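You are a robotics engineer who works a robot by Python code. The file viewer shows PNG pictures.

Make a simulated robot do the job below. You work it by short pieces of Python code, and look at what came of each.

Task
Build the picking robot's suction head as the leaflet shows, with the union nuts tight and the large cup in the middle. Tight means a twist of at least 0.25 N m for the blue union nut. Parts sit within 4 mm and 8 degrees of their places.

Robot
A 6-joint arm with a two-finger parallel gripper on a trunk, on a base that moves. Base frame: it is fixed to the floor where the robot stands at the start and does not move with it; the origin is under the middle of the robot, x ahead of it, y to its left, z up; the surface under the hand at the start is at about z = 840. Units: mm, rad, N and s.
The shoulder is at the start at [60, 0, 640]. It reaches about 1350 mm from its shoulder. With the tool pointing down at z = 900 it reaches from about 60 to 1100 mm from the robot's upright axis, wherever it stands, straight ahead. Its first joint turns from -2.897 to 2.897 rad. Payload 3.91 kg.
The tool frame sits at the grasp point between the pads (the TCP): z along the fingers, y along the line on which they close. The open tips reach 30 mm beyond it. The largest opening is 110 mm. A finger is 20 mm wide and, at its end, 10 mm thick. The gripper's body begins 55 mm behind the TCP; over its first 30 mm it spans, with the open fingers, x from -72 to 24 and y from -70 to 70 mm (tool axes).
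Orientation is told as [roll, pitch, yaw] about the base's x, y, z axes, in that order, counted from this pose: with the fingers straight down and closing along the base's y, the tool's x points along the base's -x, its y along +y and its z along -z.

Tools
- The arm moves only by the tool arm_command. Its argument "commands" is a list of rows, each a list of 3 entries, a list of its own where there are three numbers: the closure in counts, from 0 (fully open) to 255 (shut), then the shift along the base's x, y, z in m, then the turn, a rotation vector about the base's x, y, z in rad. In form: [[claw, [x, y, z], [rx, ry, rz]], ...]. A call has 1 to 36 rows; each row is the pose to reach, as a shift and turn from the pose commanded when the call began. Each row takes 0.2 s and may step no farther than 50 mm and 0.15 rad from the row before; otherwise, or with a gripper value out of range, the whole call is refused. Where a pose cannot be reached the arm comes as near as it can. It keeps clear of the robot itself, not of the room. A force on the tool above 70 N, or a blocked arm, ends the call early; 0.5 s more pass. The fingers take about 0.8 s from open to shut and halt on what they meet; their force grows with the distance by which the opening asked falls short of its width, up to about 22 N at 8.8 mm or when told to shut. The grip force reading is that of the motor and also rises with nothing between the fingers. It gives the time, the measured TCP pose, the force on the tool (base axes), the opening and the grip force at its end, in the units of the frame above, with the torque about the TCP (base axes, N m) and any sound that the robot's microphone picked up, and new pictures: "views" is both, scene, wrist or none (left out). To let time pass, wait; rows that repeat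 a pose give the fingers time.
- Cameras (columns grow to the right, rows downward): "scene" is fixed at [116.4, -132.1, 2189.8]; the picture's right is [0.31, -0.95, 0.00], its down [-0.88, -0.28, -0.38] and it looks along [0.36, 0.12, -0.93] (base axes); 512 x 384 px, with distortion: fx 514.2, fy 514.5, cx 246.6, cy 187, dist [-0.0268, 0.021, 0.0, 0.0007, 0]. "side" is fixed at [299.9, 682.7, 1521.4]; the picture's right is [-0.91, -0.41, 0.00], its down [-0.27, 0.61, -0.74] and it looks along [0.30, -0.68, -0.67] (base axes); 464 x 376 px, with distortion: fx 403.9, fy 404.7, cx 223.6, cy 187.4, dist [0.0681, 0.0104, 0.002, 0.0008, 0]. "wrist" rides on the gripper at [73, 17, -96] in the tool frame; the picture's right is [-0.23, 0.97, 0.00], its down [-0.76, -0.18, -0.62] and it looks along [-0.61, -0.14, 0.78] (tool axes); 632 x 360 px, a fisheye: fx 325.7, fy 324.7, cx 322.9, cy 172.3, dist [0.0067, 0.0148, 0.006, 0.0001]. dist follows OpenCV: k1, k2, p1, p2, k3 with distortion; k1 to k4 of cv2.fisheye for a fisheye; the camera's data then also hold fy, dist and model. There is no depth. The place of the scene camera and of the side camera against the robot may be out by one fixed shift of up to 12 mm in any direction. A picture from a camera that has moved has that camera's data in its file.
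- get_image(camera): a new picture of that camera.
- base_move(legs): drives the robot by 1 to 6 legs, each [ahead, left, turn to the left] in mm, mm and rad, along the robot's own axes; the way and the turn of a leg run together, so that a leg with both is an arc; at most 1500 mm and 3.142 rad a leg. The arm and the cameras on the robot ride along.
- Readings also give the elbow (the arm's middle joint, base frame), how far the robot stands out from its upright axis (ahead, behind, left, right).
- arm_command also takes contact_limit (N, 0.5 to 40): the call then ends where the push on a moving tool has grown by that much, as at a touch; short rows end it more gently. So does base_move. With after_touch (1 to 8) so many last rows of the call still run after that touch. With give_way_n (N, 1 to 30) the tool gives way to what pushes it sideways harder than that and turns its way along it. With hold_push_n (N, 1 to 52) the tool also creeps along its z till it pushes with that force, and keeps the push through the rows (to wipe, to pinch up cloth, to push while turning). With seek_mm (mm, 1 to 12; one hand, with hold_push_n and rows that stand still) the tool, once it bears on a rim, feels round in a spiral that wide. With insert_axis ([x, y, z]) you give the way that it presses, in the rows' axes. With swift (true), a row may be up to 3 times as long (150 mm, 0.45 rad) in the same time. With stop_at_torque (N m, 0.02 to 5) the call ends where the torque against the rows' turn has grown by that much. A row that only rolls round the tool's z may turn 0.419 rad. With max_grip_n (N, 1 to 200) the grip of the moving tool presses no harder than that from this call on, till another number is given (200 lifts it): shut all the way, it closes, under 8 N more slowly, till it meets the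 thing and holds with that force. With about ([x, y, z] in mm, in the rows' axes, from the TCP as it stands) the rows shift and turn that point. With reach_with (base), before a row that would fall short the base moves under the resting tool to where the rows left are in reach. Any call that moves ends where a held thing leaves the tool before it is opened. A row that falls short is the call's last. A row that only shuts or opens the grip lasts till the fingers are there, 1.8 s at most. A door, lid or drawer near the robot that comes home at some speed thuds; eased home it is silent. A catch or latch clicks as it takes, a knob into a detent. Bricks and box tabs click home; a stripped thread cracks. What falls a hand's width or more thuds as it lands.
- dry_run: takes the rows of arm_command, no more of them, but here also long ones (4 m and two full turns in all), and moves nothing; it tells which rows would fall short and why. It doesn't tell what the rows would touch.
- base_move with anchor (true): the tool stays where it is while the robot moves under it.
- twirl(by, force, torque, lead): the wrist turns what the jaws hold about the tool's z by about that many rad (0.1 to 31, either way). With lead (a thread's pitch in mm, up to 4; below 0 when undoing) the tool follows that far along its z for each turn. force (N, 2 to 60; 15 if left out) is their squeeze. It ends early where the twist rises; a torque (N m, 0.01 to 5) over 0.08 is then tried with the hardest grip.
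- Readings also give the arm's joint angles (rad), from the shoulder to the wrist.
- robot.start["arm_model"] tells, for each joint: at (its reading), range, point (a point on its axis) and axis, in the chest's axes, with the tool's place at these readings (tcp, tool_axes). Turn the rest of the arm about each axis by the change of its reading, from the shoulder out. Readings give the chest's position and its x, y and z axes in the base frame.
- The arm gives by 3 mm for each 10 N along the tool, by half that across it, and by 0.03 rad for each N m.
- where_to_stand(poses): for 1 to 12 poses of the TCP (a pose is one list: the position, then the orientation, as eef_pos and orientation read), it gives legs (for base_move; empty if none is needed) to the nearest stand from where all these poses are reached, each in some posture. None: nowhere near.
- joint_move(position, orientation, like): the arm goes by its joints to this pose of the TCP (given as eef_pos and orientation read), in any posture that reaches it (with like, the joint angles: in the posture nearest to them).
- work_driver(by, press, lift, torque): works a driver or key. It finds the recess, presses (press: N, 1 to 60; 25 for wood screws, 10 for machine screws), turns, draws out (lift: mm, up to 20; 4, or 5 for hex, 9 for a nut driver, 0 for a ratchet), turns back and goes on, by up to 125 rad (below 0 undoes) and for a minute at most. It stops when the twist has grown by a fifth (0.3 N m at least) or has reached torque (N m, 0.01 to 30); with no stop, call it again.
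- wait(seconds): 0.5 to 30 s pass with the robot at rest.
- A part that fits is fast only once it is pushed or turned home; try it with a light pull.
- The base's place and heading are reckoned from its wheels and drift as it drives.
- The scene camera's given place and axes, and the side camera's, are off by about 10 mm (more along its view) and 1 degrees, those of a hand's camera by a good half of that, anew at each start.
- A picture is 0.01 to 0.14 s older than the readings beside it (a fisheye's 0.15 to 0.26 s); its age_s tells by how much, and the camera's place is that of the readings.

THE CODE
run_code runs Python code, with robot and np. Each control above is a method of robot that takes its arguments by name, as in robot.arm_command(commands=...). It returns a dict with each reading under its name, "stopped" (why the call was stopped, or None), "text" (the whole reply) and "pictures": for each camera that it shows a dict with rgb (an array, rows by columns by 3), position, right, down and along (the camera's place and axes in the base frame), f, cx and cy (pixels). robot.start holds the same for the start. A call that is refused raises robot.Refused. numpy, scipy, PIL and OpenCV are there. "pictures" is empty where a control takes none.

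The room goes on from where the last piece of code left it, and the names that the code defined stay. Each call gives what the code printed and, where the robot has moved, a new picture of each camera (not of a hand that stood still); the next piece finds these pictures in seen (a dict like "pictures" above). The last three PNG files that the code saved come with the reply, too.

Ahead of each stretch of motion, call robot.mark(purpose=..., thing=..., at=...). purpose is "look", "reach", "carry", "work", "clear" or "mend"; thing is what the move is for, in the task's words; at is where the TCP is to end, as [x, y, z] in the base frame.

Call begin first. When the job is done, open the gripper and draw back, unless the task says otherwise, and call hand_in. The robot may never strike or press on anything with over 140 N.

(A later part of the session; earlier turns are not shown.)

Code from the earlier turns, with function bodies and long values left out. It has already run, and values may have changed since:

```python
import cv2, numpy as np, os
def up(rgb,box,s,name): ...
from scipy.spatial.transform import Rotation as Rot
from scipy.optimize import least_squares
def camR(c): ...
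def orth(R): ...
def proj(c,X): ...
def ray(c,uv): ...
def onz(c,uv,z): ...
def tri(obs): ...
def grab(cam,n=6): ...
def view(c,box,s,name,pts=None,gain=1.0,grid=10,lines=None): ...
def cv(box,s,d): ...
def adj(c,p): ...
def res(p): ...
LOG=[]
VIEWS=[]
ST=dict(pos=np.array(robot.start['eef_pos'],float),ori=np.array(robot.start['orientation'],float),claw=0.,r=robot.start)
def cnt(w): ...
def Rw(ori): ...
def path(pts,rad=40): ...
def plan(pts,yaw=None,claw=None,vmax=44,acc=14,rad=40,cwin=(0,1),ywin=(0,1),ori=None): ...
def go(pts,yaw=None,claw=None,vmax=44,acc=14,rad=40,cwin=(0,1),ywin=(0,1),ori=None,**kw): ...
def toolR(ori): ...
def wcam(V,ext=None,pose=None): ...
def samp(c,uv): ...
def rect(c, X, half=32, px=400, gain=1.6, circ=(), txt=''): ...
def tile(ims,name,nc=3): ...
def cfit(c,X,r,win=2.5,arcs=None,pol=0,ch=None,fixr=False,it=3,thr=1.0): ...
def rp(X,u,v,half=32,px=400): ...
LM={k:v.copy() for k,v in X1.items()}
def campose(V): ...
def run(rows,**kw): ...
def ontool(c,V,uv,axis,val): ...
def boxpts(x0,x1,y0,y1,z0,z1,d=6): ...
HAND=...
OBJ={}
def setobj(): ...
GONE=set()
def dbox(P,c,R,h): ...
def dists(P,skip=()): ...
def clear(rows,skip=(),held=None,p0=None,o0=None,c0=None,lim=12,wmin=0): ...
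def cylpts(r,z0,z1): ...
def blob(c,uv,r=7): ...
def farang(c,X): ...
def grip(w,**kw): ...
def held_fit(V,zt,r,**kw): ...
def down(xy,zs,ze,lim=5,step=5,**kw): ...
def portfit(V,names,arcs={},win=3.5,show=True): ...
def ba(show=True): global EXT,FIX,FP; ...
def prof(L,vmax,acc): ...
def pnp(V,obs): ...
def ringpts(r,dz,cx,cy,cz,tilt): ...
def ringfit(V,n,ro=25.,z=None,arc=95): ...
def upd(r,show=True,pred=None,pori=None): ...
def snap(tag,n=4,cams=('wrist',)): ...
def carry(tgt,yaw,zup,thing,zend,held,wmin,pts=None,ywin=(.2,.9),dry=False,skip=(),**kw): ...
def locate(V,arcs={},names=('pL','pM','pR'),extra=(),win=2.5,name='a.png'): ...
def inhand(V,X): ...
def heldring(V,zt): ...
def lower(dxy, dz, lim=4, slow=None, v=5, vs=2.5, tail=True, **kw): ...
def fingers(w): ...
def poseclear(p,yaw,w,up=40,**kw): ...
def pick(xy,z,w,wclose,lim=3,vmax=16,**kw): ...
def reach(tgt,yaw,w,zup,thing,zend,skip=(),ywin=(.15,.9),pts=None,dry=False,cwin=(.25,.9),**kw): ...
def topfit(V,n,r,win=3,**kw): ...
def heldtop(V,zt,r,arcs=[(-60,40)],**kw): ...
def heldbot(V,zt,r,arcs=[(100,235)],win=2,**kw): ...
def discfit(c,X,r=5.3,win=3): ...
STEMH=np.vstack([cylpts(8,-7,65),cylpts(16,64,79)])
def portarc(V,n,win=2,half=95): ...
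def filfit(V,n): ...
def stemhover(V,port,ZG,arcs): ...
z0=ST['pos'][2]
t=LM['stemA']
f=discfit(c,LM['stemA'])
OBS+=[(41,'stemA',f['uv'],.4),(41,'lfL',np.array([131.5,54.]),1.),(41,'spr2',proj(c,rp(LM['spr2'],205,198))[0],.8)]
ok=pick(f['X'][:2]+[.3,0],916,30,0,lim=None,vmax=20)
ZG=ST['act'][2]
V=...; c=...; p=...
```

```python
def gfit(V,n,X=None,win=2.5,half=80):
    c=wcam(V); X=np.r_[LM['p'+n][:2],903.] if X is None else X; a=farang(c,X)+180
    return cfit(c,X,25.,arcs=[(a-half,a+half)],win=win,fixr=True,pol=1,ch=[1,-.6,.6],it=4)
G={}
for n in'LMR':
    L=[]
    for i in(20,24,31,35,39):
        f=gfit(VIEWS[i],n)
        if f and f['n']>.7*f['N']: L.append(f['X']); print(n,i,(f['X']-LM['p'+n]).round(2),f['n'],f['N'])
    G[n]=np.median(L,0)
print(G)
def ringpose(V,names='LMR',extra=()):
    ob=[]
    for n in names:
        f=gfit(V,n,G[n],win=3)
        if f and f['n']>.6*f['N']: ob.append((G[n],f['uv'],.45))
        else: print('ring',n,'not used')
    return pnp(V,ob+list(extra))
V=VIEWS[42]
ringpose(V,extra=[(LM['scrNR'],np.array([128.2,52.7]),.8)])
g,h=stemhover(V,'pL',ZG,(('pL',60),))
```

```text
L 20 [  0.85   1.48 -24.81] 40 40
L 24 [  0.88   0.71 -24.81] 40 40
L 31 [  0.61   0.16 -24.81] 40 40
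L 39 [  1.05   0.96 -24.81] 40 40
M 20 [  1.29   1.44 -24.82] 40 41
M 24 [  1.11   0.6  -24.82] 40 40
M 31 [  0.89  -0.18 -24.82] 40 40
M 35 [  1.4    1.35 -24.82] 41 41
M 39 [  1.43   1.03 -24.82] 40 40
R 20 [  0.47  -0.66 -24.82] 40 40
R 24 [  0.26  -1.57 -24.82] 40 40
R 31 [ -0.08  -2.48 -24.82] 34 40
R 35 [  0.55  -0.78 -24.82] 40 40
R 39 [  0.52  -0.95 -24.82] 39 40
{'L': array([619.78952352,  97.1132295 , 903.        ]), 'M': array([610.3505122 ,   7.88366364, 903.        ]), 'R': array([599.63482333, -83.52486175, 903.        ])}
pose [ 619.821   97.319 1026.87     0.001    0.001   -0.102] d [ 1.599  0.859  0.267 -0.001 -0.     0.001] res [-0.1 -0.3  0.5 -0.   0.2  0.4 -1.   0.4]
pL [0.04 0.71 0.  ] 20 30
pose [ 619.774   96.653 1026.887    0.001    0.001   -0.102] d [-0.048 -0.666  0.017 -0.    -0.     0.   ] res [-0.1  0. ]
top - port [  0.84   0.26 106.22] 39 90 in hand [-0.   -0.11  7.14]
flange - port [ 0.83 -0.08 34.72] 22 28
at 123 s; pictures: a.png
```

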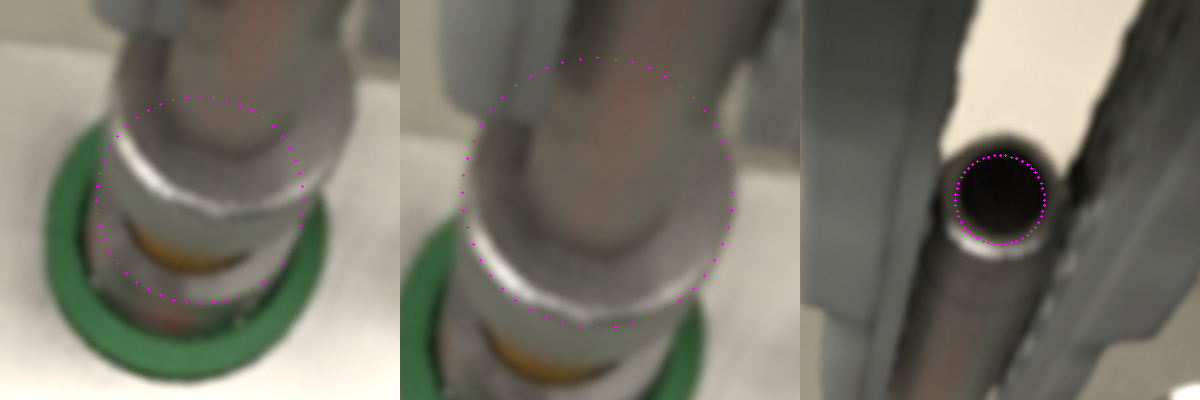

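```python
def discfit2(c,X,r=5.3,dl=14):
    X=np.array(X,float)
    for it in range(3):
        ang=np.deg2rad(np.arange(0,360,6.)); t=np.arange(0,9,.1)
        Pn=np.stack([X[0]+np.outer(np.cos(ang),t),X[1]+np.outer(np.sin(ang),t),np.full((len(ang),len(t)),X[2])],-1)
        s=samp(c,proj(c,Pn.reshape(-1,3))).reshape(len(ang),len(t),3).mean(2); b=np.median(s[:,:20])
        j=(s>b+dl).argmax(1); ok=j>15; E=np.c_[X[0]+t[j]*np.cos(ang),X[1]+t[j]*np.sin(ang)][ok]
        s=least_squares(lambda p:np.hypot(E[:,0]-p[0],E[:,1]-p[1])-p[2],[X[0],X[1],r],loss='cauchy',f_scale=.25); X[:2]=s.x[:2]
    return dict(X=X,r=s.x[2],n=int((abs(s.fun)<.35).sum()),N=len(ang),uv=proj(c,X)[0])
c=wcam(V); g=discfit2(c,g['X']); print(g, g['X']-LM['pL'])
for n in'LMR':
    L=[gfit(VIEWS[i],n,np.r_[LM['p'+n][:2],905.5]) for i in(20,24,31,35,39)]; L=np.array([f['X'] for f in L if f and f['n']>.7*f['N']]); print(n,(L-LM['p'+n]).round(2)[:,:2].tolist()); G[n]=np.median(L,0)
d=Rot.from_euler('z',.103).apply(np.r_[LM['pL'][:2]+[-.3,0]-g['X'][:2],0]); print(d)
z0=ST['pos'][2]
r=lower(d[:2],z0-1004.3,lim=4,slow=(8,12),vs=3)
print('went',z0-ST['act'][2])
if ST['act'][2]<1008:
    robot.mark(purpose='clear',thing='stem',at=[618,96,1005]); grip(38)
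V=snap('stemA released',4,('wrist','side')); c=wcam(V)
view(c,(20,0,420,240),3,'a.png',gain=1.5,grid=20)
```

```text
{'X': array([ 620.88162152,   96.12967848, 1034.02799508]), 'r': np.float64(5.366285503560173), 'n': 60, 'N': 60, 'uv': array([327.85106672, 178.25595914])} [  1.95406608  -0.14808818 106.22057046]
L [[-0.21, -0.19], [0.11, 0.11], [0.01, 0.37], [0.37, 0.41]]
M [[0.48, 0.84], [0.52, 0.84], [0.19, 1.0], [0.73, 0.84], [0.9, 1.15]]
R [[-0.11, -0.42], [-0.44, -0.38], [-0.76, -0.09], [0.06, -0.56], [-0.11, 0.01]]
[-2.25734608 -0.08445517  0.        ]
t 124.8 pos [616.9, 97.1, 1016.1] ori [0.001, -0.006, -0.103] F [-0.8, -0.4, -1.5] T [-0.03, -0.01, 0.01] w 17.3 gf 21.4 stop stopped in row 6: the force on the tool changed by as much as was asked; the commanded pose now lies on the row's line, as far along as the tool got
went 10.786745081626918
view 43 stemA released [ 616.74    96.882 1016.137    0.002   -0.005   -0.103]
at 125 s; pictures: scene, wrist, side, a.png
```

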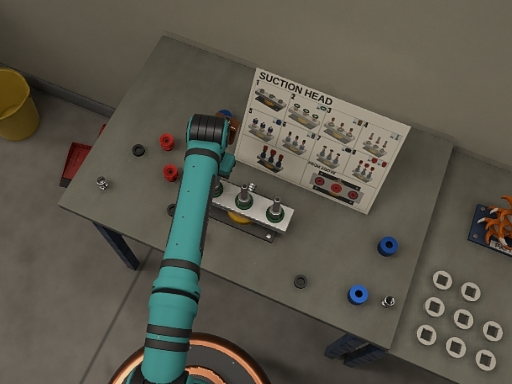

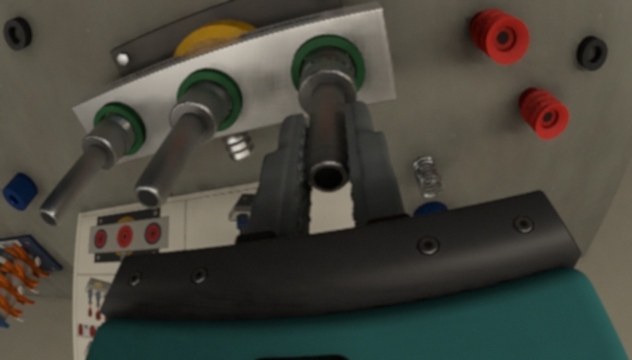

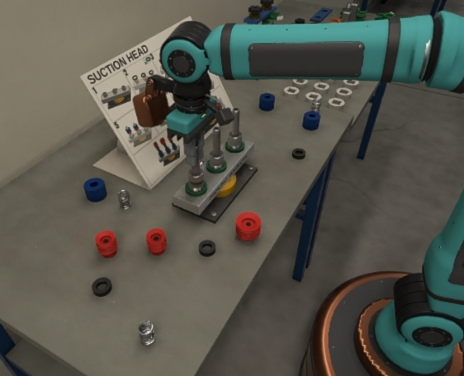

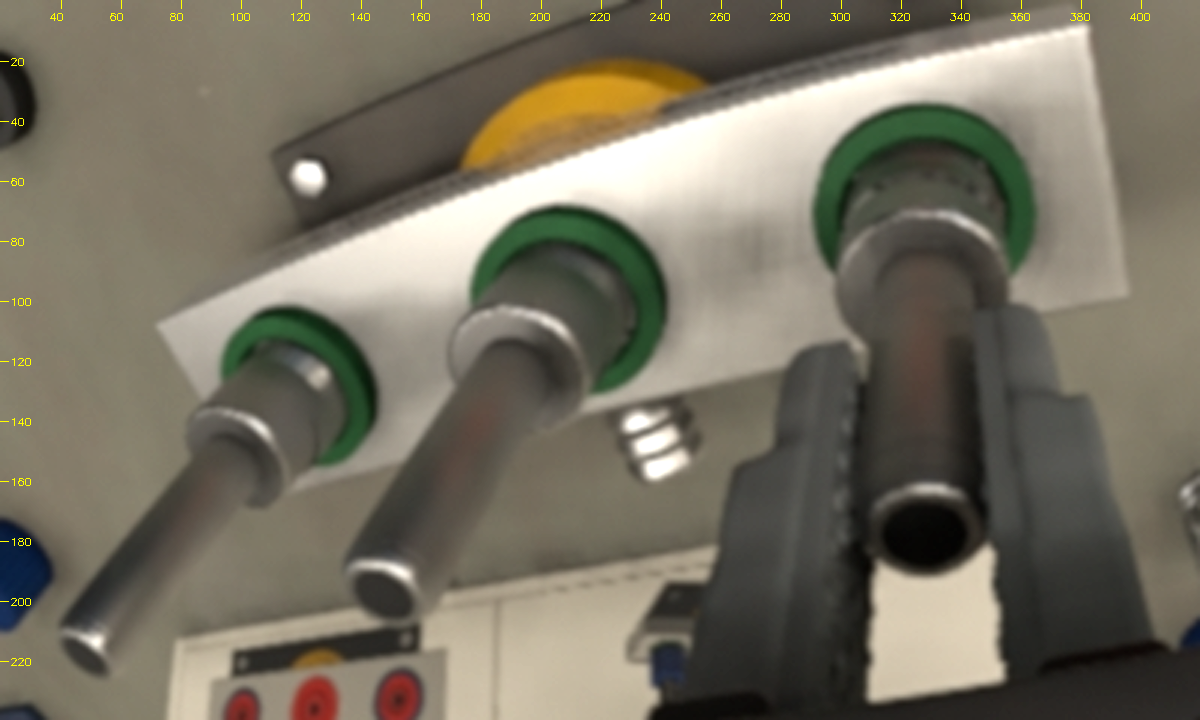

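```python
V=VIEWS[43]
ringpose(V,extra=[(LM['scrNR'],np.array([122.3,58.3]),.8)]); c=wcam(V)
g=discfit2(c,[*(V['pose'][:2]+[1.2,-.3]),V['pose'][2]+923.5-ZG]); print('top-port',g['X']-LM['pL'],g['r'])
zf=V['pose'][2]+852-ZG
h=cfit(c,[*g['X'][:2],zf],16.2,arcs=[(-110,-40),(60,100)],win=1.5,fixr=True); print('flange - port',(h['X']-LM['pL']).round(2),h['n'],h['N'])
for i in(32,35,39,40):
    W=VIEWS[i]; a=portarc(W,'pL',half=110); b=filfit(W,'pL'); print('  filter rel',(b['X']-a['X']).round(2))
# compare with the two that went in
ims=[rect(c,[*LM['pL'][:2],zf],circ=[(*LM['pL'][:2],16.2)],half=24,px=500)]
for i,n in((36,'pR'),(40,'pM')):
    W=VIEWS[i]; ringpose(W); cc=wcam(W); q=discfit2(cc,[*LM[n][:2],1013]); print(n,q['X']-LM[n]); ims.append(rect(cc,[*LM[n][:2],941.5],circ=[(*LM[n][:2],16.2)],half=24,px=500))
tile(ims,'a.png',3)
```

```text
pose [ 616.901   96.727 1015.601    0.002   -0.005   -0.102] d [ 0.162 -0.155 -0.535  0.    -0.     0.001] res [-0.3 -0.5 -0.  -0.1  0.3  0.5  0.5  0.1]
top-port [-1.01406447 -0.06085944 94.93523398] 5.422549173233893
flange - port [-1.45 -0.09 23.44] 19 28
pL [-0.8   0.92  0.  ] 31 56
filter pL [-0.85  0.87  0.  ] 49 50
  filter rel [-0.05 -0.05 10.99]
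pL [ 0.01 -0.06  0.  ] 35 55
filter pL [-0.54  0.04  0.  ] 50 50
  filter rel [-0.55  0.1  10.99]
pL [-0.07 -0.    0.  ] 44 55
filter pL [-0.77  0.11  0.  ] 49 50
  filter rel [-0.7   0.11 10.99]
pL [-0.91 -0.39  0.  ] 45 56
filter pL [-1.43 -0.3   0.  ] 50 50
  filter rel [-0.52  0.08 10.99]
pose [ 597.334  -82.49  1007.628    0.005   -0.006   -0.102] d [ 0.028 -0.479  2.799  0.002 -0.     0.   ] res [ 1.8 -0.1 -0.6  0.3 -0.6  0.2]
pR [ 1.33597537 -1.09202779 85.17638525]
pose [ 607.54     7.527 1004.121    0.004   -0.006   -0.102] d [ 0.76   0.19   0.058 -0.    -0.     0.001] res [ 0.1 -0.1 -0.3 -0.1  0.3  0.4]
pM [-0.49855396  0.61733278 85.1825566 ]
at 125 s; pictures: a.png
```

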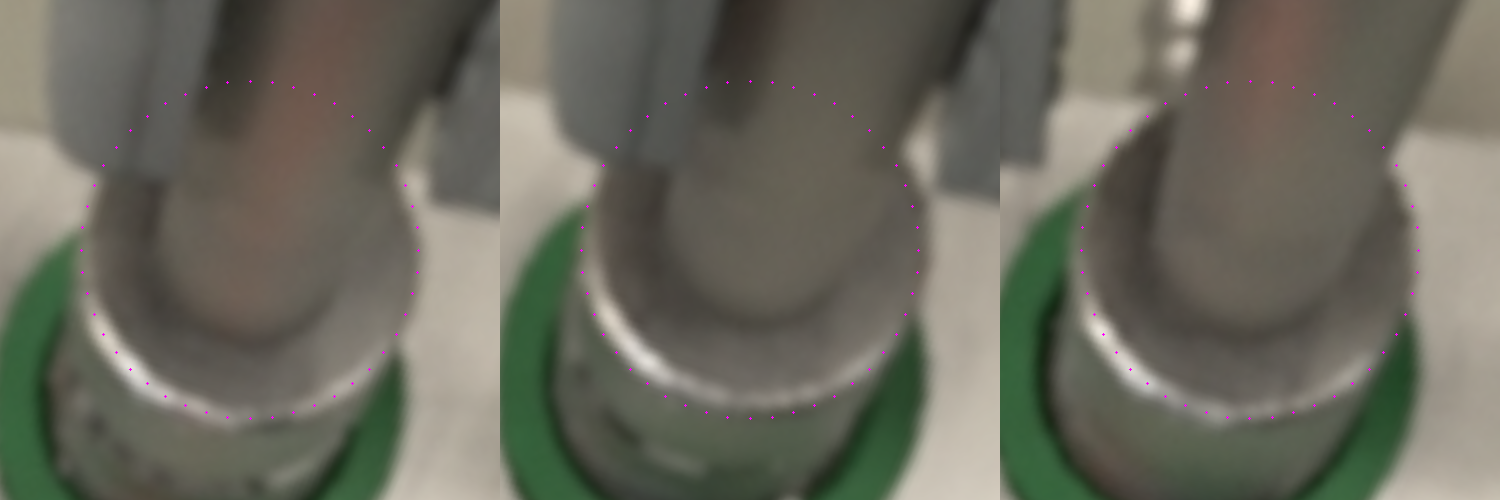

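```python
ST['pos']=V['pose'][:3].copy(); k=int(ST['claw'])
rows=[[k,[x/1e3,0,z/1e3],[0,0,0]] for x,z in[(1.1,.3),(1.2,-.5),(1.2,-2.5),(1.2,-5.5),(1.2,-9),(1.2,-11.5)]]
run(rows,contact_limit=5)
if ST['act'][2]<1008:
    robot.mark(purpose='clear',thing='stem',at=[618,96,1005]); grip(38)
V=snap('stemA released',4,('wrist','side')); c=wcam(V)
view(c,(20,0,420,240),3,'a.png',gain=1.5,grid=20)
```

```text
t 126.2 pos [617.2, 93.6, 1007.1] ori [0.001, -0.006, -0.103] F [-0.7, 0.3, 2.4] T [-0.01, 0.01, -0.03] w 17.3 gf 21.7 stop None
t 127.2 pos [617.5, 93.6, 1007.0] ori [0.001, -0.004, -0.103] F [-0.5, 1.0, 0.1] T [0.04, -0.01, 0.02] w 38.4 gf 0.0 stop None
    {'mean force': [-0.07, -0.01, -0.47]}
view 44 stemA released [ 617.864   94.385 1006.733    0.002   -0.003   -0.103]
at 127 s; pictures: scene, wrist, side, a.png
```

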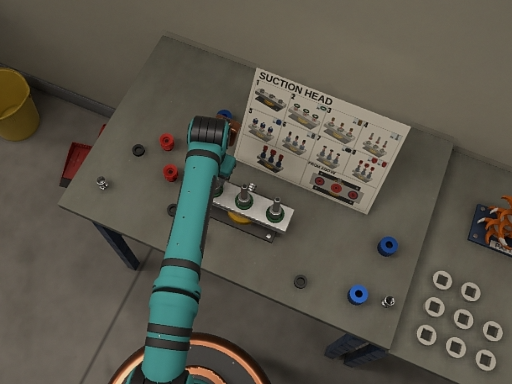

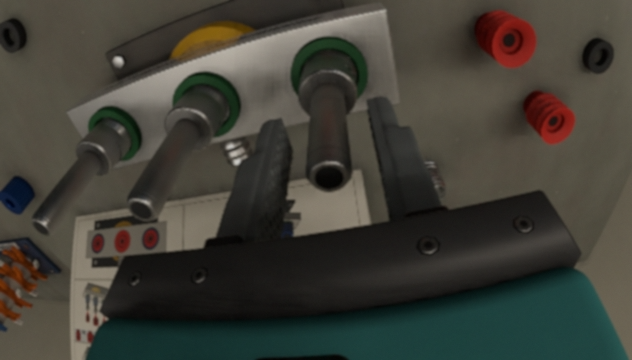

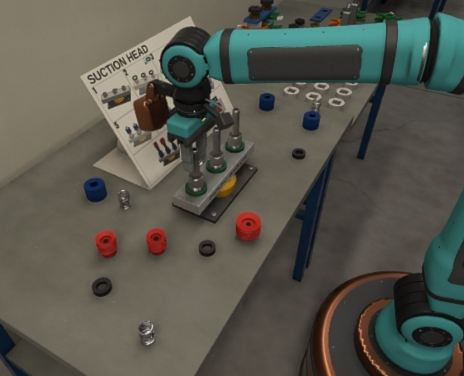

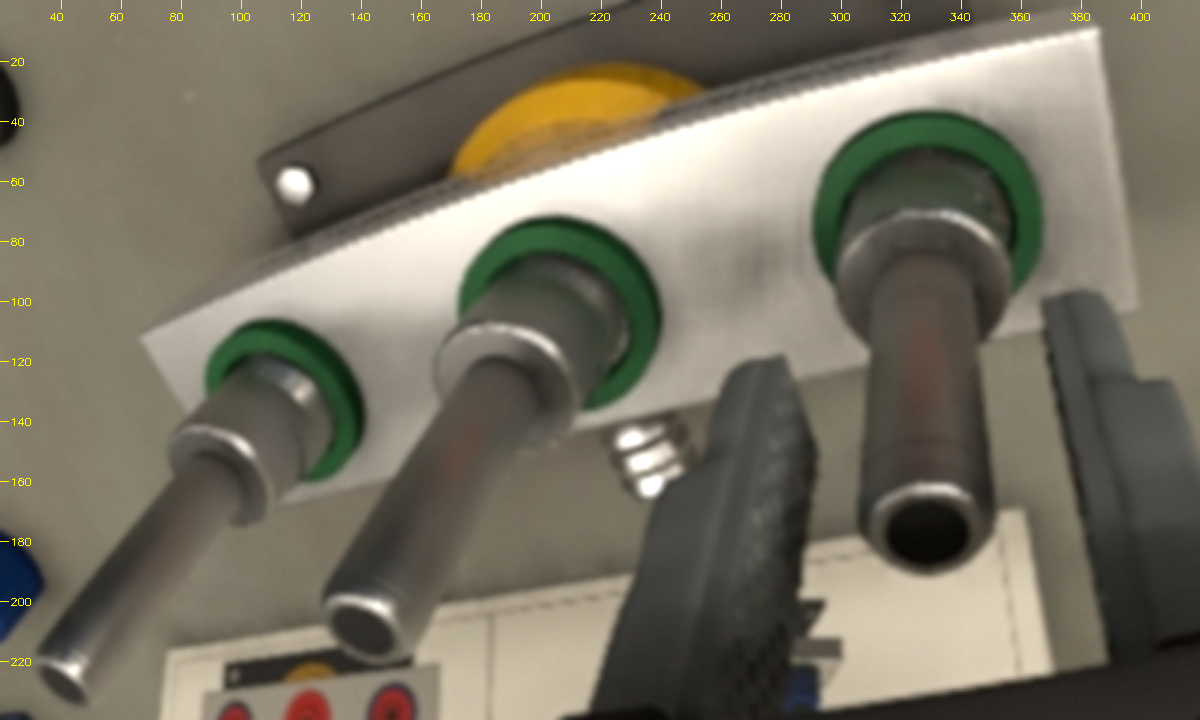

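```python
V=VIEWS[44]; ringpose(V,extra=[(LM['scrNR'],np.array([118,61.3]),.8)]); c=wcam(V)
ims=[]
for n in('pL','pM','pR'):
    q=discfit2(c,[*LM[n][:2],1013.5]) if n=='pL' else None
    if q: print(n,q['X']-LM[n],q['r'])
    ims.append(rect(c,[*LM[n][:2],942],circ=[(*LM[n][:2],16.2)],half=24))
for n in('pL','pM','pR'): ims.append(rect(c,[*LM[n][:2],1013.5],circ=[(*LM[n][:2],5.3)],half=24))
tile(ims,'a.png',3)
view(V['side'],(170,90,270,210),8,'b.png',gain=1.2)
for n,obs in dict(R=[(39,(157,180)),(40,(136.5,214)),(43,(49,217.5)),(44,(41,227))],M=[(40,(329,180.5)),(42,(154.5,177.5)),(43,(147.5,197.5)),(44,(140.5,210))]).items():
    print(n,tri([(wcam(VIEWS[i]),np.array(uv,float)) for i,uv in obs]),LM['p'+n])
```

```text
pose [ 617.687   95.665 1006.33     0.002   -0.003   -0.102] d [-0.177  1.28  -0.403 -0.     0.     0.001] res [-0.2 -0.6 -0.  -0.1  0.4  0.8  0.2 -0.2]
pL [-0.27087339 -0.73764239 85.69257537] 5.151961142659062
R (array([ 598.14504338,  -81.84608182, 1013.75612622]), [array([-0.7,  0.6]), array([1.3, 0.1]), array([-0.4, -0.4]), array([ 0. , -0.2])]) [599.16436734 -82.57878109 927.82361475]
M (array([ 607.86003912,    7.7812521 , 1013.79577461]), [array([0.3, 0.2]), array([-1.1,  0.7]), array([ 0.4, -0.2]), array([ 0.6, -0.7])]) [609.05830211   6.85537095 927.8174434 ]
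at 127 s; pictures: a.png, b.png
```

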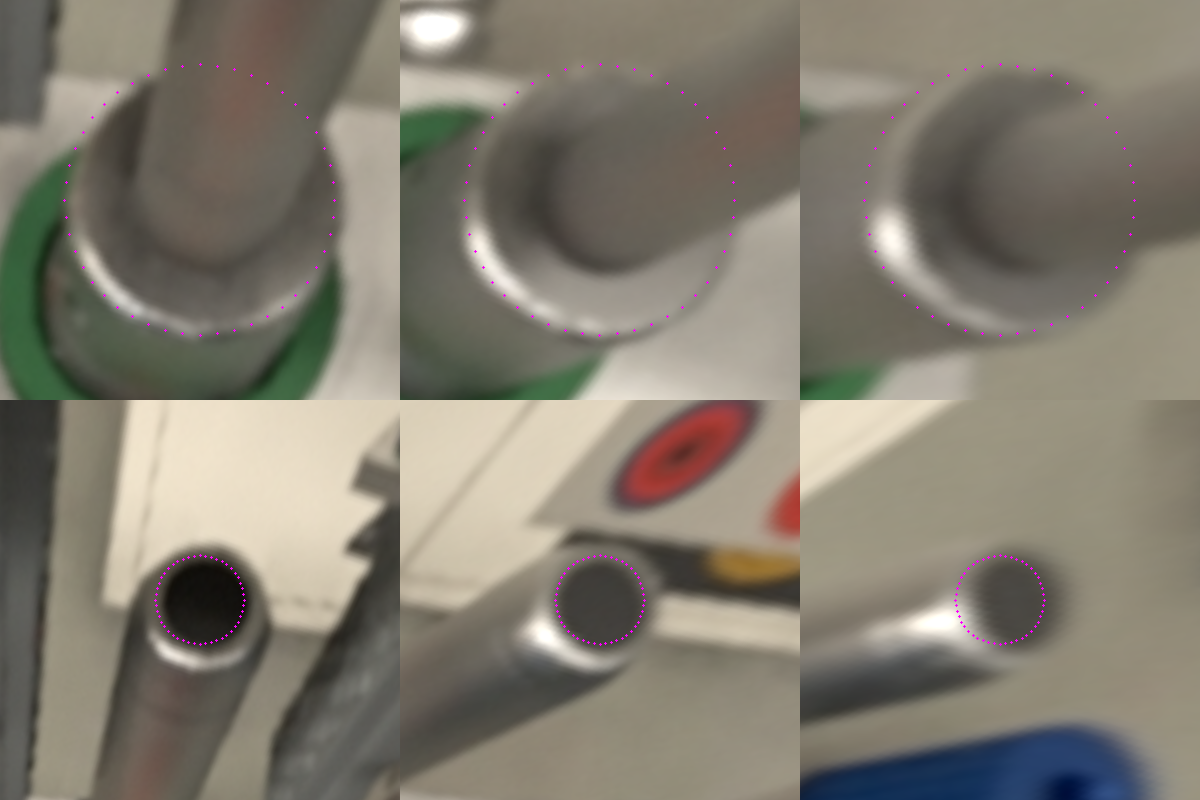

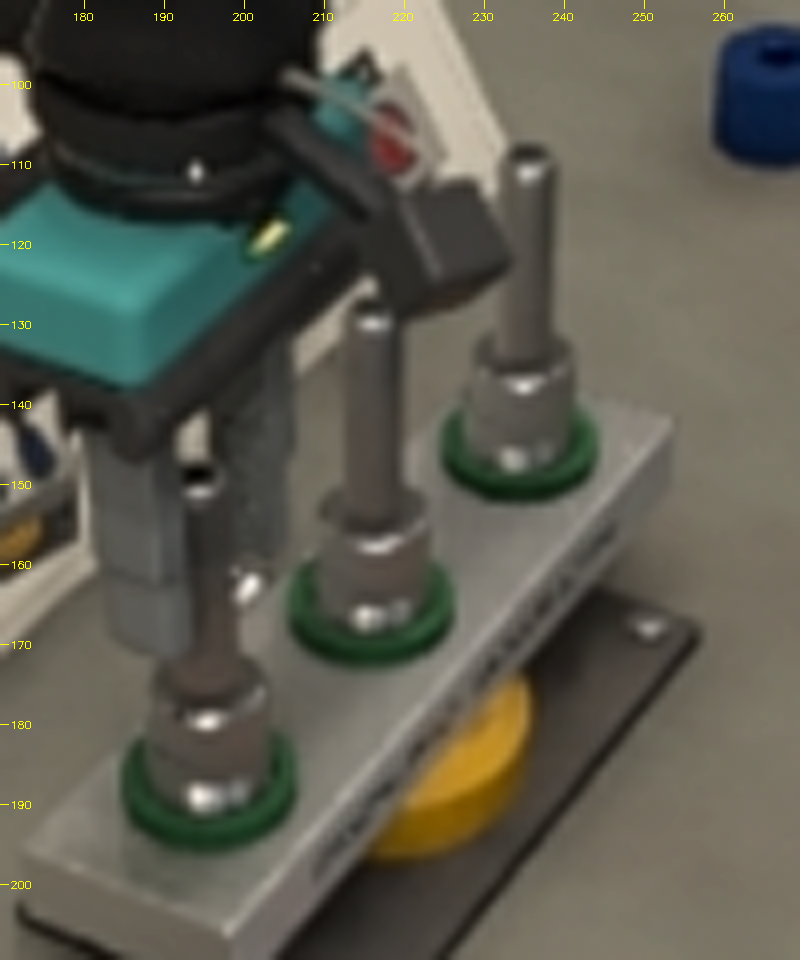

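```python
OBJ['sL']=(*LM['pL'][:2],9,927,1014); OBJ['sLf']=(*LM['pL'][:2],16.5,927,943)
# vision frame: hand parts sit about 2.7 mm lower than the data sheet says
HAND['body']=np.vstack([boxpts(-24,24,-70,70,-100,-52),boxpts(-60,-24,-30,30,-100,-52)])
print(LM['nut1'],LM['spr2'],LM['lfTL'])
for y in(0,.4,.7,.9,1.1,1.3): print(y); poseclear([*LM['nut1'][:2],893.7],y,60,up=60,skip=('table','nut1'),lim=30)
for n in'LMR':
    out=[]
    for y in np.arange(-3.2,3.21,.1):
        Rt=toolR([0,0,y]); p=np.r_[LM['p'+n][:2],966.]
        d=min(min(dists(p+Pn@Rt.T,('s'+n,'s'+n+'f','p'+n,'f'+n)).values()) for Pn in list(HAND.values())+[fingers(56)])
        out.append((round(float(y),1),int(d)))
    print(n,[o for o in out if o[1]<16])
```

```text
[863.67999783 149.81046892 874.99478003] [779.54074225 152.41759477 876.17208353] [ 897.1849971    66.93925025 1102.18473596]
0
clear(2 rows): [(5.0, ('body', 'leaflet'), 0), (24.6, ('wrist', 'leaflet'), 1), (28.9, ('fing', 'leaflet'), 0)]
0.4
clear(2 rows): [(5.2, ('body', 'leaflet'), 0), (11.6, ('wrist', 'leaflet'), 1)]
0.7
clear(2 rows): [(10.6, ('wrist', 'leaflet'), 0), (22.7, ('body', 'leaflet'), 0)]
0.9
clear(2 rows): [(13.3, ('wrist', 'leaflet'), 0), (15.7, ('cam', 'leaflet'), 1)]
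1.1
clear(2 rows): [(1.3, ('cam', 'leaflet'), 1), (18.5, ('wrist', 'leaflet'), 0), (26.3, ('fing', 'spr2'), 1)]
1.3
clear(2 rows): [(-2.0, ('cam', 'leaflet'), 1), (23.8, ('fing', 'spr2'), 1), (26.1, ('wrist', 'leaflet'), 0)]
L [(-3.2, 11), (-3.1, 10), (-3.0, 9), (-2.9, 8), (-2.8, 10), (-2.7, 15), (-2.4, 14), (-2.3, 7), (-2.2, 0), (-2.1, -6), (-2.0, -7), (-1.9, -6), (-1.8, -7), (-1.7, -7), (-1.6, -7), (-1.5, -6), (-1.4, -6), (-1.3, -6), (-1.2, -3), (-1.1, 4), (-1.0, 11), (-0.6, 12), (-0.5, 8), (-0.4, 8), (-0.3, 10), (-0.2, 11), (-0.1, 11), (0.0, 11), (0.1, 9), (0.2, 8), (0.3, 9), (0.4, 13), (2.5, 14), (2.6, 9), (2.7, 8), (2.8, 9), (2.9, 10), (3.0, 11), (3.1, 11), (3.2, 10)]
M [(-3.2, 11), (-3.1, 10), (-3.0, 9), (-2.9, 8), (-2.8, 10), (-2.7, 15), (-2.4, 14), (-2.3, 7), (-2.2, 0), (-2.1, -6), (-2.0, -6), (-1.9, -6), (-1.8, -7), (-1.7, -7), (-1.6, -7), (-1.5, -6), (-1.4, -6), (-1.3, -6), (-1.2, -3), (-1.1, 4), (-1.0, 11), (-0.6, 12), (-0.5, 8), (-0.4, 8), (-0.3, 10), (-0.2, 11), (-0.1, 11), (0.0, 11), (0.1, 9), (0.2, 8), (0.3, 9), (0.4, 13), (0.8, 10), (0.9, 3), (1.0, -4), (1.1, -7), (1.2, -6), (1.3, -6), (1.4, -8), (1.5, -6), (1.6, -7), (1.7, -5), (1.8, -7), (1.9, -5), (2.0, 1), (2.1, 8), (2.2, 15), (2.5, 14), (2.6, 9), (2.7, 8), (2.8, 9), (2.9, 10), (3.0, 11), (3.1, 11), (3.2, 10)]
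R [(-3.2, 11), (-3.1, 10), (-3.0, 9), (-2.9, 8), (-2.8, 10), (-2.7, 15), (-0.6, 12), (-0.5, 8), (-0.4, 8), (-0.3, 10), (-0.2, 11), (-0.1, 11), (0.0, 11), (0.1, 9), (0.2, 8), (0.3, 9), (0.4, 13), (0.8, 10), (0.9, 3), (1.0, -4), (1.1, -7), (1.2, -6), (1.3, -6), (1.4, -8), (1.5, -6), (1.6, -7), (1.7, -5), (1.8, -7), (1.9, -5), (2.0, 1), (2.1, 8), (2.2, 15), (2.5, 14), (2.6, 9), (2.7, 8), (2.8, 9), (2.9, 10), (3.0, 11), (3.1, 11), (3.2, 10)]
at 127 s; pictures: none, as the robot has not moved
```

```python
HAND['wrist']=np.vstack([cylpts(45,-160,-100),cylpts(58,-255,-160)])
ST['pos']=VIEWS[44]['pose'][:3].copy(); p=ST['pos']; t=LM['nut1']
pts=[[p[0],p[1],1068],[790,205,1005],[t[0],t[1]+8,945],[t[0],t[1],922]]
rows=reach([*t[:2],922],0.8,62,995,'blue union nut',894,pts=pts,rad=22,dry=True,ywin=(.2,.75),cwin=(.25,.8)); L=clear(rows,lim=30)
print(robot.dry_run(commands=rows)['text'])
if min(l[0] for l in L if l[2]>2)>12:
    robot.mark(purpose='reach',thing='blue union nut',at=[864,150,894]); run(rows)
    V=snap('hover nut1',6); c=wcam(V)
    tile([rect(c,LM['nut1'],px=600),rect(c,[*LM['nut1'][:2],837],px=600)],'a.png',2)
```

```text
clear(22 rows): [(9.1, ('fing', 'sL'), 3)]
clear(22 rows): [(9.1, ('fing', 'sL'), 3), (16.4, ('fing', 'nut1'), 21), (25.2, ('wrist', 'leaflet'), 21)]
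every row is in reach
at 127 s; pictures: scene, wrist, side
```

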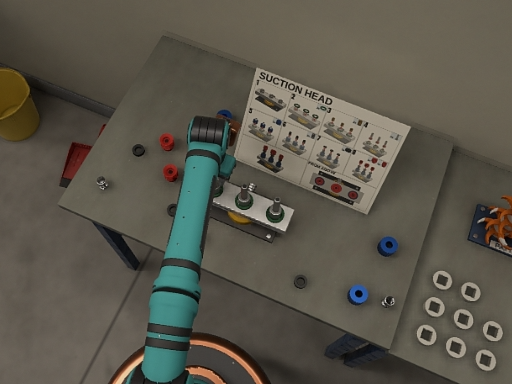

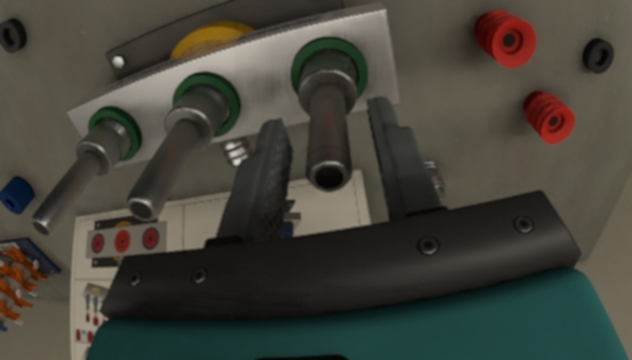

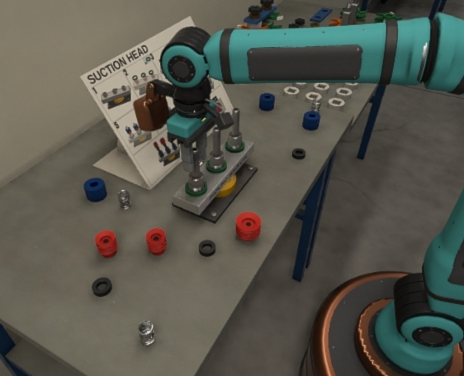

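```python
robot.mark(purpose='reach',thing='blue union nut',at=[864,150,894]); run(rows)
V=snap('hover nut1',6,('wrist','side')); c=wcam(V)
tile([rect(c,LM['nut1'],px=600),rect(c,[*LM['nut1'][:2],837],px=600)],'a.png',2)
```

```text
t 131.7 pos [863.7, 150.9, 920.4] ori [0.006, -0.004, 0.8] F [0.2, 0.1, 0.1] T [0.01, -0.04, 0.0] w 61.6 gf 0.0 stop None
view 45 hover nut1 [864.016 150.92  920.42    0.007  -0.004   0.801]
at 132 s; pictures: scene, wrist, side, a.png
```

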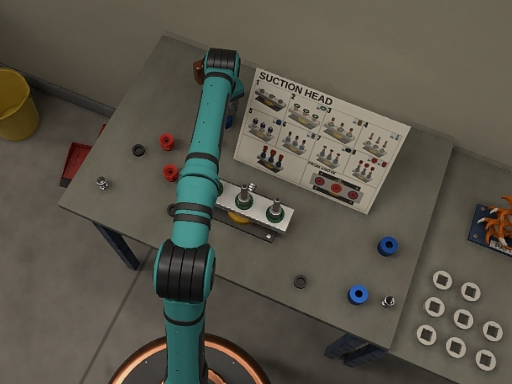

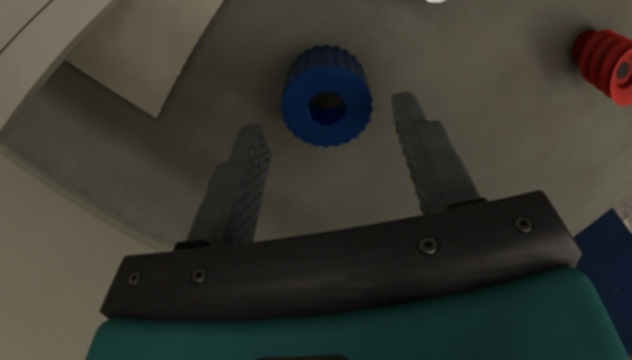

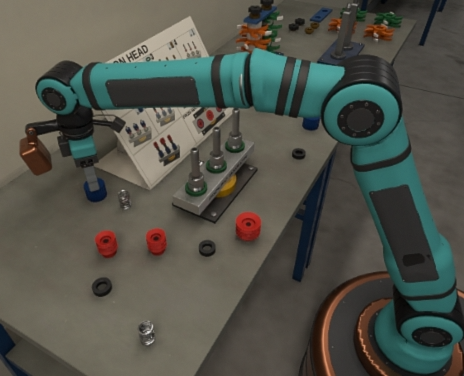

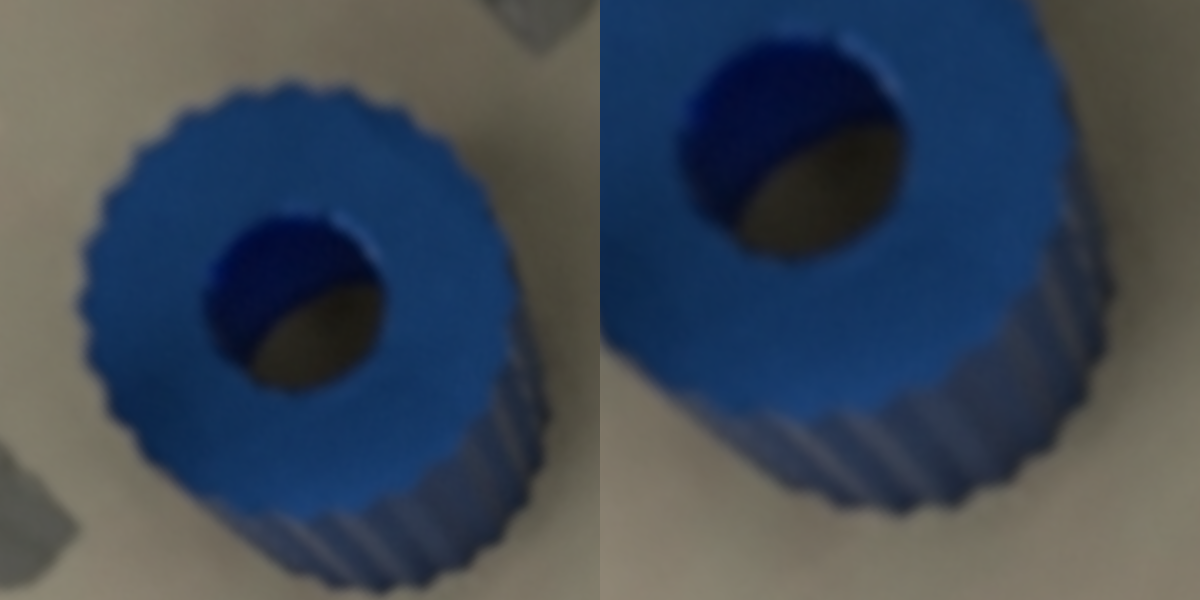

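```python
def nutfit(c,X,win=3):
    a=farang(c,X)
    h=cfit(c,X,9.6,win=win,pol=1,ch=[-.5,.9,.6],it=4,thr=.5)
    o=cfit(c,h['X'],22.8,arcs=[(a-80,a+80)],win=1.5,fixr=True,pol=1,ch=[1,0,-1],thr=.5)
    print('nut hole',h['X'].round(2),round(h['r'],2),h['n'],h['N'],'outer',None if o is None else o['X'].round(2)); return h
f=nutfit(c,LM['nut1']); OBS.append((45,'nut1',f['uv'],.5))
ST['pos']=V['pose'][:3].copy()
ok=pick(f['X'][:2],893.5,56,33,lim=None); ZG=ST['act'][2]
V=snap('grip nut1',4); ct=wcam(V,pose=np.zeros(6)); g=nutfit(ct,[0,0,875-ZG])
GONE.add('nut1'); setobj()
NUTH=cylpts(23,18,57)
p=ST['pos']; tg=[LM['pL'][0]-.5,LM['pL'][1]-.5,1078]
pts=[[p[0]-2,p[1]+4,945],[790,195,1030],[tg[0]+25,tg[1]+18,1098],tg]
rows=carry(tg,1.45,0,'',0,NUTH,45,pts=pts,dry=True,vmax=36,acc=10,rad=40,ywin=(.35,.92)); clear(rows,lim=30,wmin=45,held=NUTH)
print(robot.dry_run(commands=rows)['text'])
```

```text
nut hole [863.16 150.25 874.99] 9.43 84 90 outer [863.75 150.2  874.99]
t 133.2 pos [862.1, 150.6, 894.2] ori [0.008, -0.002, 0.801] F [-0.1, -0.8, -0.5] T [-0.01, 0.0, 0.04] w 56.6 gf 0.1 stop None
t 133.8 pos [861.9, 149.8, 892.4] ori [0.003, -0.007, 0.801] F [0.9, -0.9, 0.7] T [-0.05, 0.0, 0.01] w 47.5 gf 22.8 stop None
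    {'mean force': [0.24, -0.01, -0.05]}
view 46 grip nut1 [862.411 150.56  892.98    0.003  -0.007   0.801]
nut hole [  1.76  -0.18 -18.27] 9.56 76 90 outer [  2.6   -0.81 -18.27]
clear(17 rows): [(1.0, ('held', 'table'), 0)]
clear(17 rows): [(1.0, ('held', 'table'), 0), (13.8, ('held', 'sL'), 13), (21.7, ('wrist', 'leaflet'), 0), (24.7, ('cam', 'leaflet'), 0), (25.3, ('fing', 'table'), 0), (26.0, ('body', 'leaflet'), 3)]
every row is in reach
at 134 s; pictures: scene, wrist, side
```

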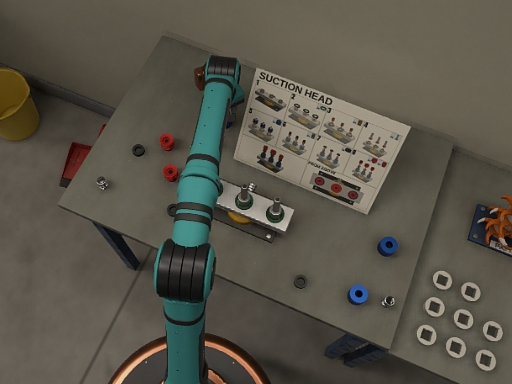

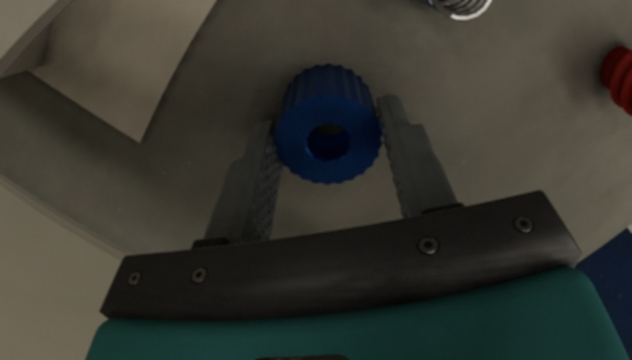

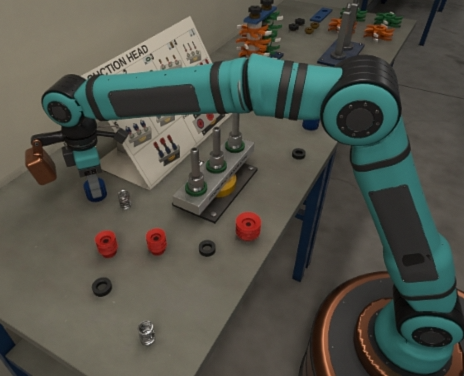

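```python
STOP={'L':np.r_[LM['pL'][:2]+[-.3,-.7],1013.7],'M':np.r_[LM['pM'][:2]+[-.6,.6],1013.7],'R':np.r_[LM['pR'][:2]+[-.6,.2],1013.7]}
for n in'LMR':
  for y in(-.11,.25,.55,.75):
    c=wcam(V,pose=np.r_[LM['p'+n][:2],1078,0,0,y])
    print(n,y,{k:proj(c,X)[0].round().astype(int).tolist() for k,X in dict(sL=STOP['L'],sM=STOP['M'],sR=STOP['R'],gL=G['L'],gM=G['M'],gR=G['R'],cupB=LM['cupB'],cupA=LM['cupA'],lfL=LM['lfL']).items()})
```

```text
L -0.11 {'sL': [326, 95], 'sM': [188, 129], 'sR': [94, 158], 'gL': [327, 42], 'gM': [231, 68], 'gR': [151, 95], 'cupB': [474, 17], 'cupA': [521, 87], 'lfL': [357, 133]}
L 0.25 {'sL': [326, 94], 'sM': [174, 82], 'sR': [59, 81], 'gL': [327, 42], 'gM': [224, 35], 'gR': [133, 34], 'cupB': [466, 66], 'cupA': [484, 141], 'lfL': [317, 136]}
L 0.55 {'sL': [327, 94], 'sM': [177, 39], 'sR': [51, 2], 'gL': [327, 42], 'gM': [229, 6], 'gR': [136, -23], 'cupB': [447, 100], 'cupA': [442, 173], 'lfL': [285, 130]}
L 0.75 {'sL': [327, 94], 'sM': [188, 10], 'sR': [61, -56], 'gL': [327, 42], 'gM': [238, -13], 'gR': [149, -62], 'cupB': [429, 119], 'cupA': [412, 189], 'lfL': [264, 121]}
M -0.11 {'sL': [481, 67], 'sM': [328, 93], 'sR': [187, 129], 'gL': [430, 23], 'gM': [328, 42], 'gR': [230, 68], 'cupB': [550, 11], 'cupA': [582, 79], 'lfL': [429, 120]}
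M 0.25 {'sL': [472, 115], 'sM': [329, 94], 'sR': [174, 82], 'gL': [428, 58], 'gM': [328, 43], 'gR': [223, 34], 'cupB': [533, 83], 'cupA': [539, 150], 'lfL': [389, 144]}
M 0.55 {'sL': [453, 150], 'sM': [329, 94], 'sR': [176, 39], 'gL': [416, 84], 'gM': [328, 43], 'gR': [228, 5], 'cupB': [503, 132], 'cupA': [490, 194], 'lfL': [352, 155]}
M 0.75 {'sL': [436, 168], 'sM': [329, 94], 'sR': [187, 9], 'gL': [405, 98], 'gM': [328, 43], 'gR': [237, -14], 'cupB': [477, 158], 'cupA': [454, 216], 'lfL': [326, 157]}
R -0.11 {'sL': [600, 53], 'sM': [483, 66], 'sR': [328, 94], 'gL': [522, 13], 'gM': [431, 23], 'gR': [327, 42], 'cupB': [612, 8], 'cupA': [632, 72], 'lfL': [497, 108]}
R 0.25 {'sL': [573, 136], 'sM': [474, 115], 'sR': [328, 94], 'gL': [510, 77], 'gM': [428, 58], 'gR': [327, 42], 'cupB': [585, 99], 'cupA': [583, 158], 'lfL': [454, 152]}
R 0.55 {'sL': [534, 190], 'sM': [455, 150], 'sR': [328, 94], 'gL': [486, 121], 'gM': [417, 84], 'gR': [327, 42], 'cupB': [544, 158], 'cupA': [528, 211], 'lfL': [410, 177]}
R 0.75 {'sL': [503, 219], 'sM': [438, 169], 'sR': [328, 94], 'gL': [464, 146], 'gM': [405, 99], 'gR': [327, 42], 'cupB': [511, 189], 'cupA': [486, 237], 'lfL': [379, 188]}
at 134 s; pictures: none, as the robot has not moved
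```

```python
off=Rot.from_euler('z',.55).apply([2.,-.4,0])
p=ST['pos']; tg=[STOP['L'][0]-off[0],STOP['L'][1]-off[1],1078]
pts=[[p[0]-2,p[1]+4,945],[790,195,1030],[tg[0]+25,tg[1]+18,1098],tg]
r=carry(tg,.55,0,'blue union nut to left stem',975,NUTH,47,pts=pts,vmax=36,acc=10,rad=40,ywin=(.45,.92))
V=snap('nut1 over sL',6,('wrist','side')); c=wcam(V)
view(c,(100,0,520,220),3,'a.png',gain=1.5,grid=20,pts=proj(c,[STOP['M'],STOP['R'],STOP['L'],LM['cupB'],LM['cupA'],G['L']]))
view(V['side'],(150,90,270,210),6,'b.png',gain=1.2)
```

```text
clear(16 rows): [(1.2, ('held', 'table'), 0)]
t 137.5 pos [616.6, 94.1, 1078.5] ori [0.004, -0.003, 0.549] F [-0.4, -0.8, -0.8] T [-0.02, 0.0, 0.02] w 47.5 gf 21.5 stop None
view 47 nut1 over sL [ 616.608   94.519 1078.223    0.004   -0.003    0.55 ]
at 137 s; pictures: scene, wrist, side, a.png, b.png
```

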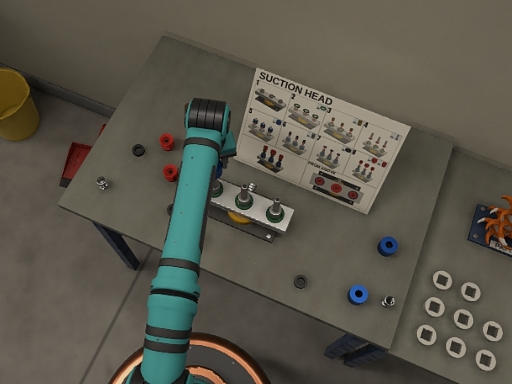

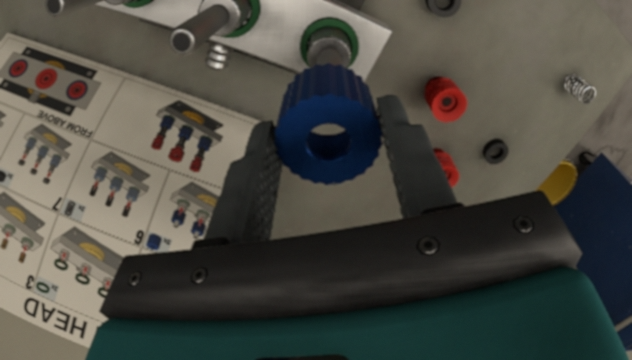

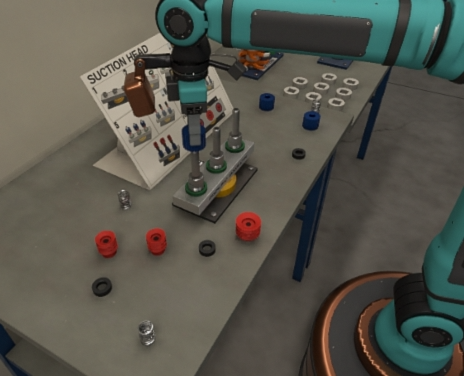

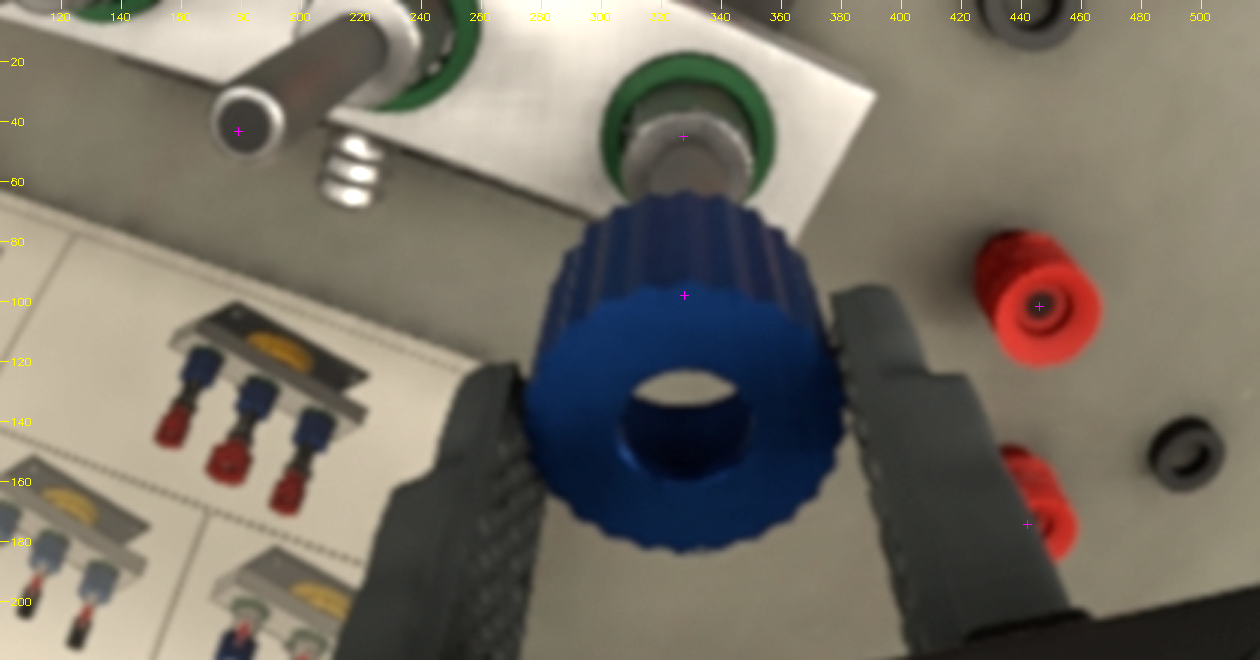

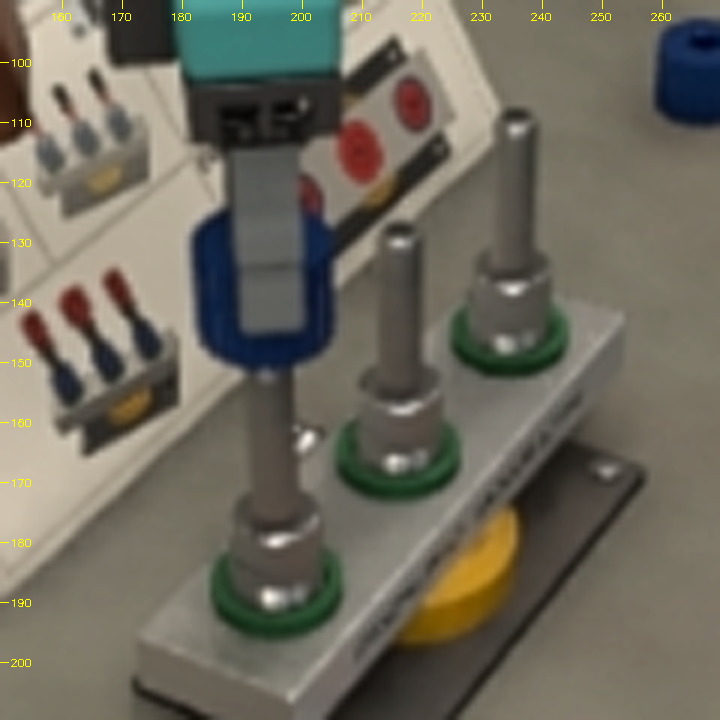

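```python
def stemobs(V,n):
    c=wcam(V); q=cfit(c,STOP[n],5.4,win=2.5,pol=1,it=4); q2=discfit2(c,q['X']); print('stem',n,(q['X']-STOP[n]).round(2),round(q['r'],2),q['n'],(q2['X']-STOP[n]).round(2),round(q2['r'],2),q2['n'])
    return (STOP[n],(q if q['n']/q['N']>q2['n']/q2['N'] else q2)['uv'],.6)
V=VIEWS[47]
ringpose(V,'L',extra=[stemobs(V,'M'),(LM['cupB'],np.array([446.3,101.]),.7),(LM['mNL'],np.array([392,31.5]),1.5)])
c=wcam(V); g=nutfit(c,[*(V['pose'][:2]+off[:2]),V['pose'][2]+875-ZG]); print('nut - stem',g['X']-STOP['L'],'in hand',inhand(V,g['X']))
tile([rect(c,g['X'],circ=[(*g['X'][:2],9.5),(*g['X'][:2],23.3)],gain=2.5,px=500),rect(c,[*STOP['L'][:2],942],circ=[(*STOP['L'][:2],16.2)],px=500),rect(c,STOP['M'],circ=[(*STOP['M'][:2],5.3)],px=500)],'a.png')
```

```text
stem M [-1.44  1.2   0.  ] 5.34 90 [-1.08  1.05  0.  ] 4.93 60
pose [ 617.23    93.608 1078.697    0.004   -0.002    0.55 ] d [ 0.622 -0.91   0.474  0.     0.001  0.001] res [-0.3 -1.2  0.   0.8  0.7  0.8 -0.4 -0. ]
nut hole [ 618.76   94.31 1060.42] 9.54 48 90 outer [ 619.65   94.48 1060.42]
nut - stem [ 0.13598571 -1.2661825  46.72279966] in hand [  1.63531497  -0.28227366 -18.276821  ]
at 137 s; pictures: a.png
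```

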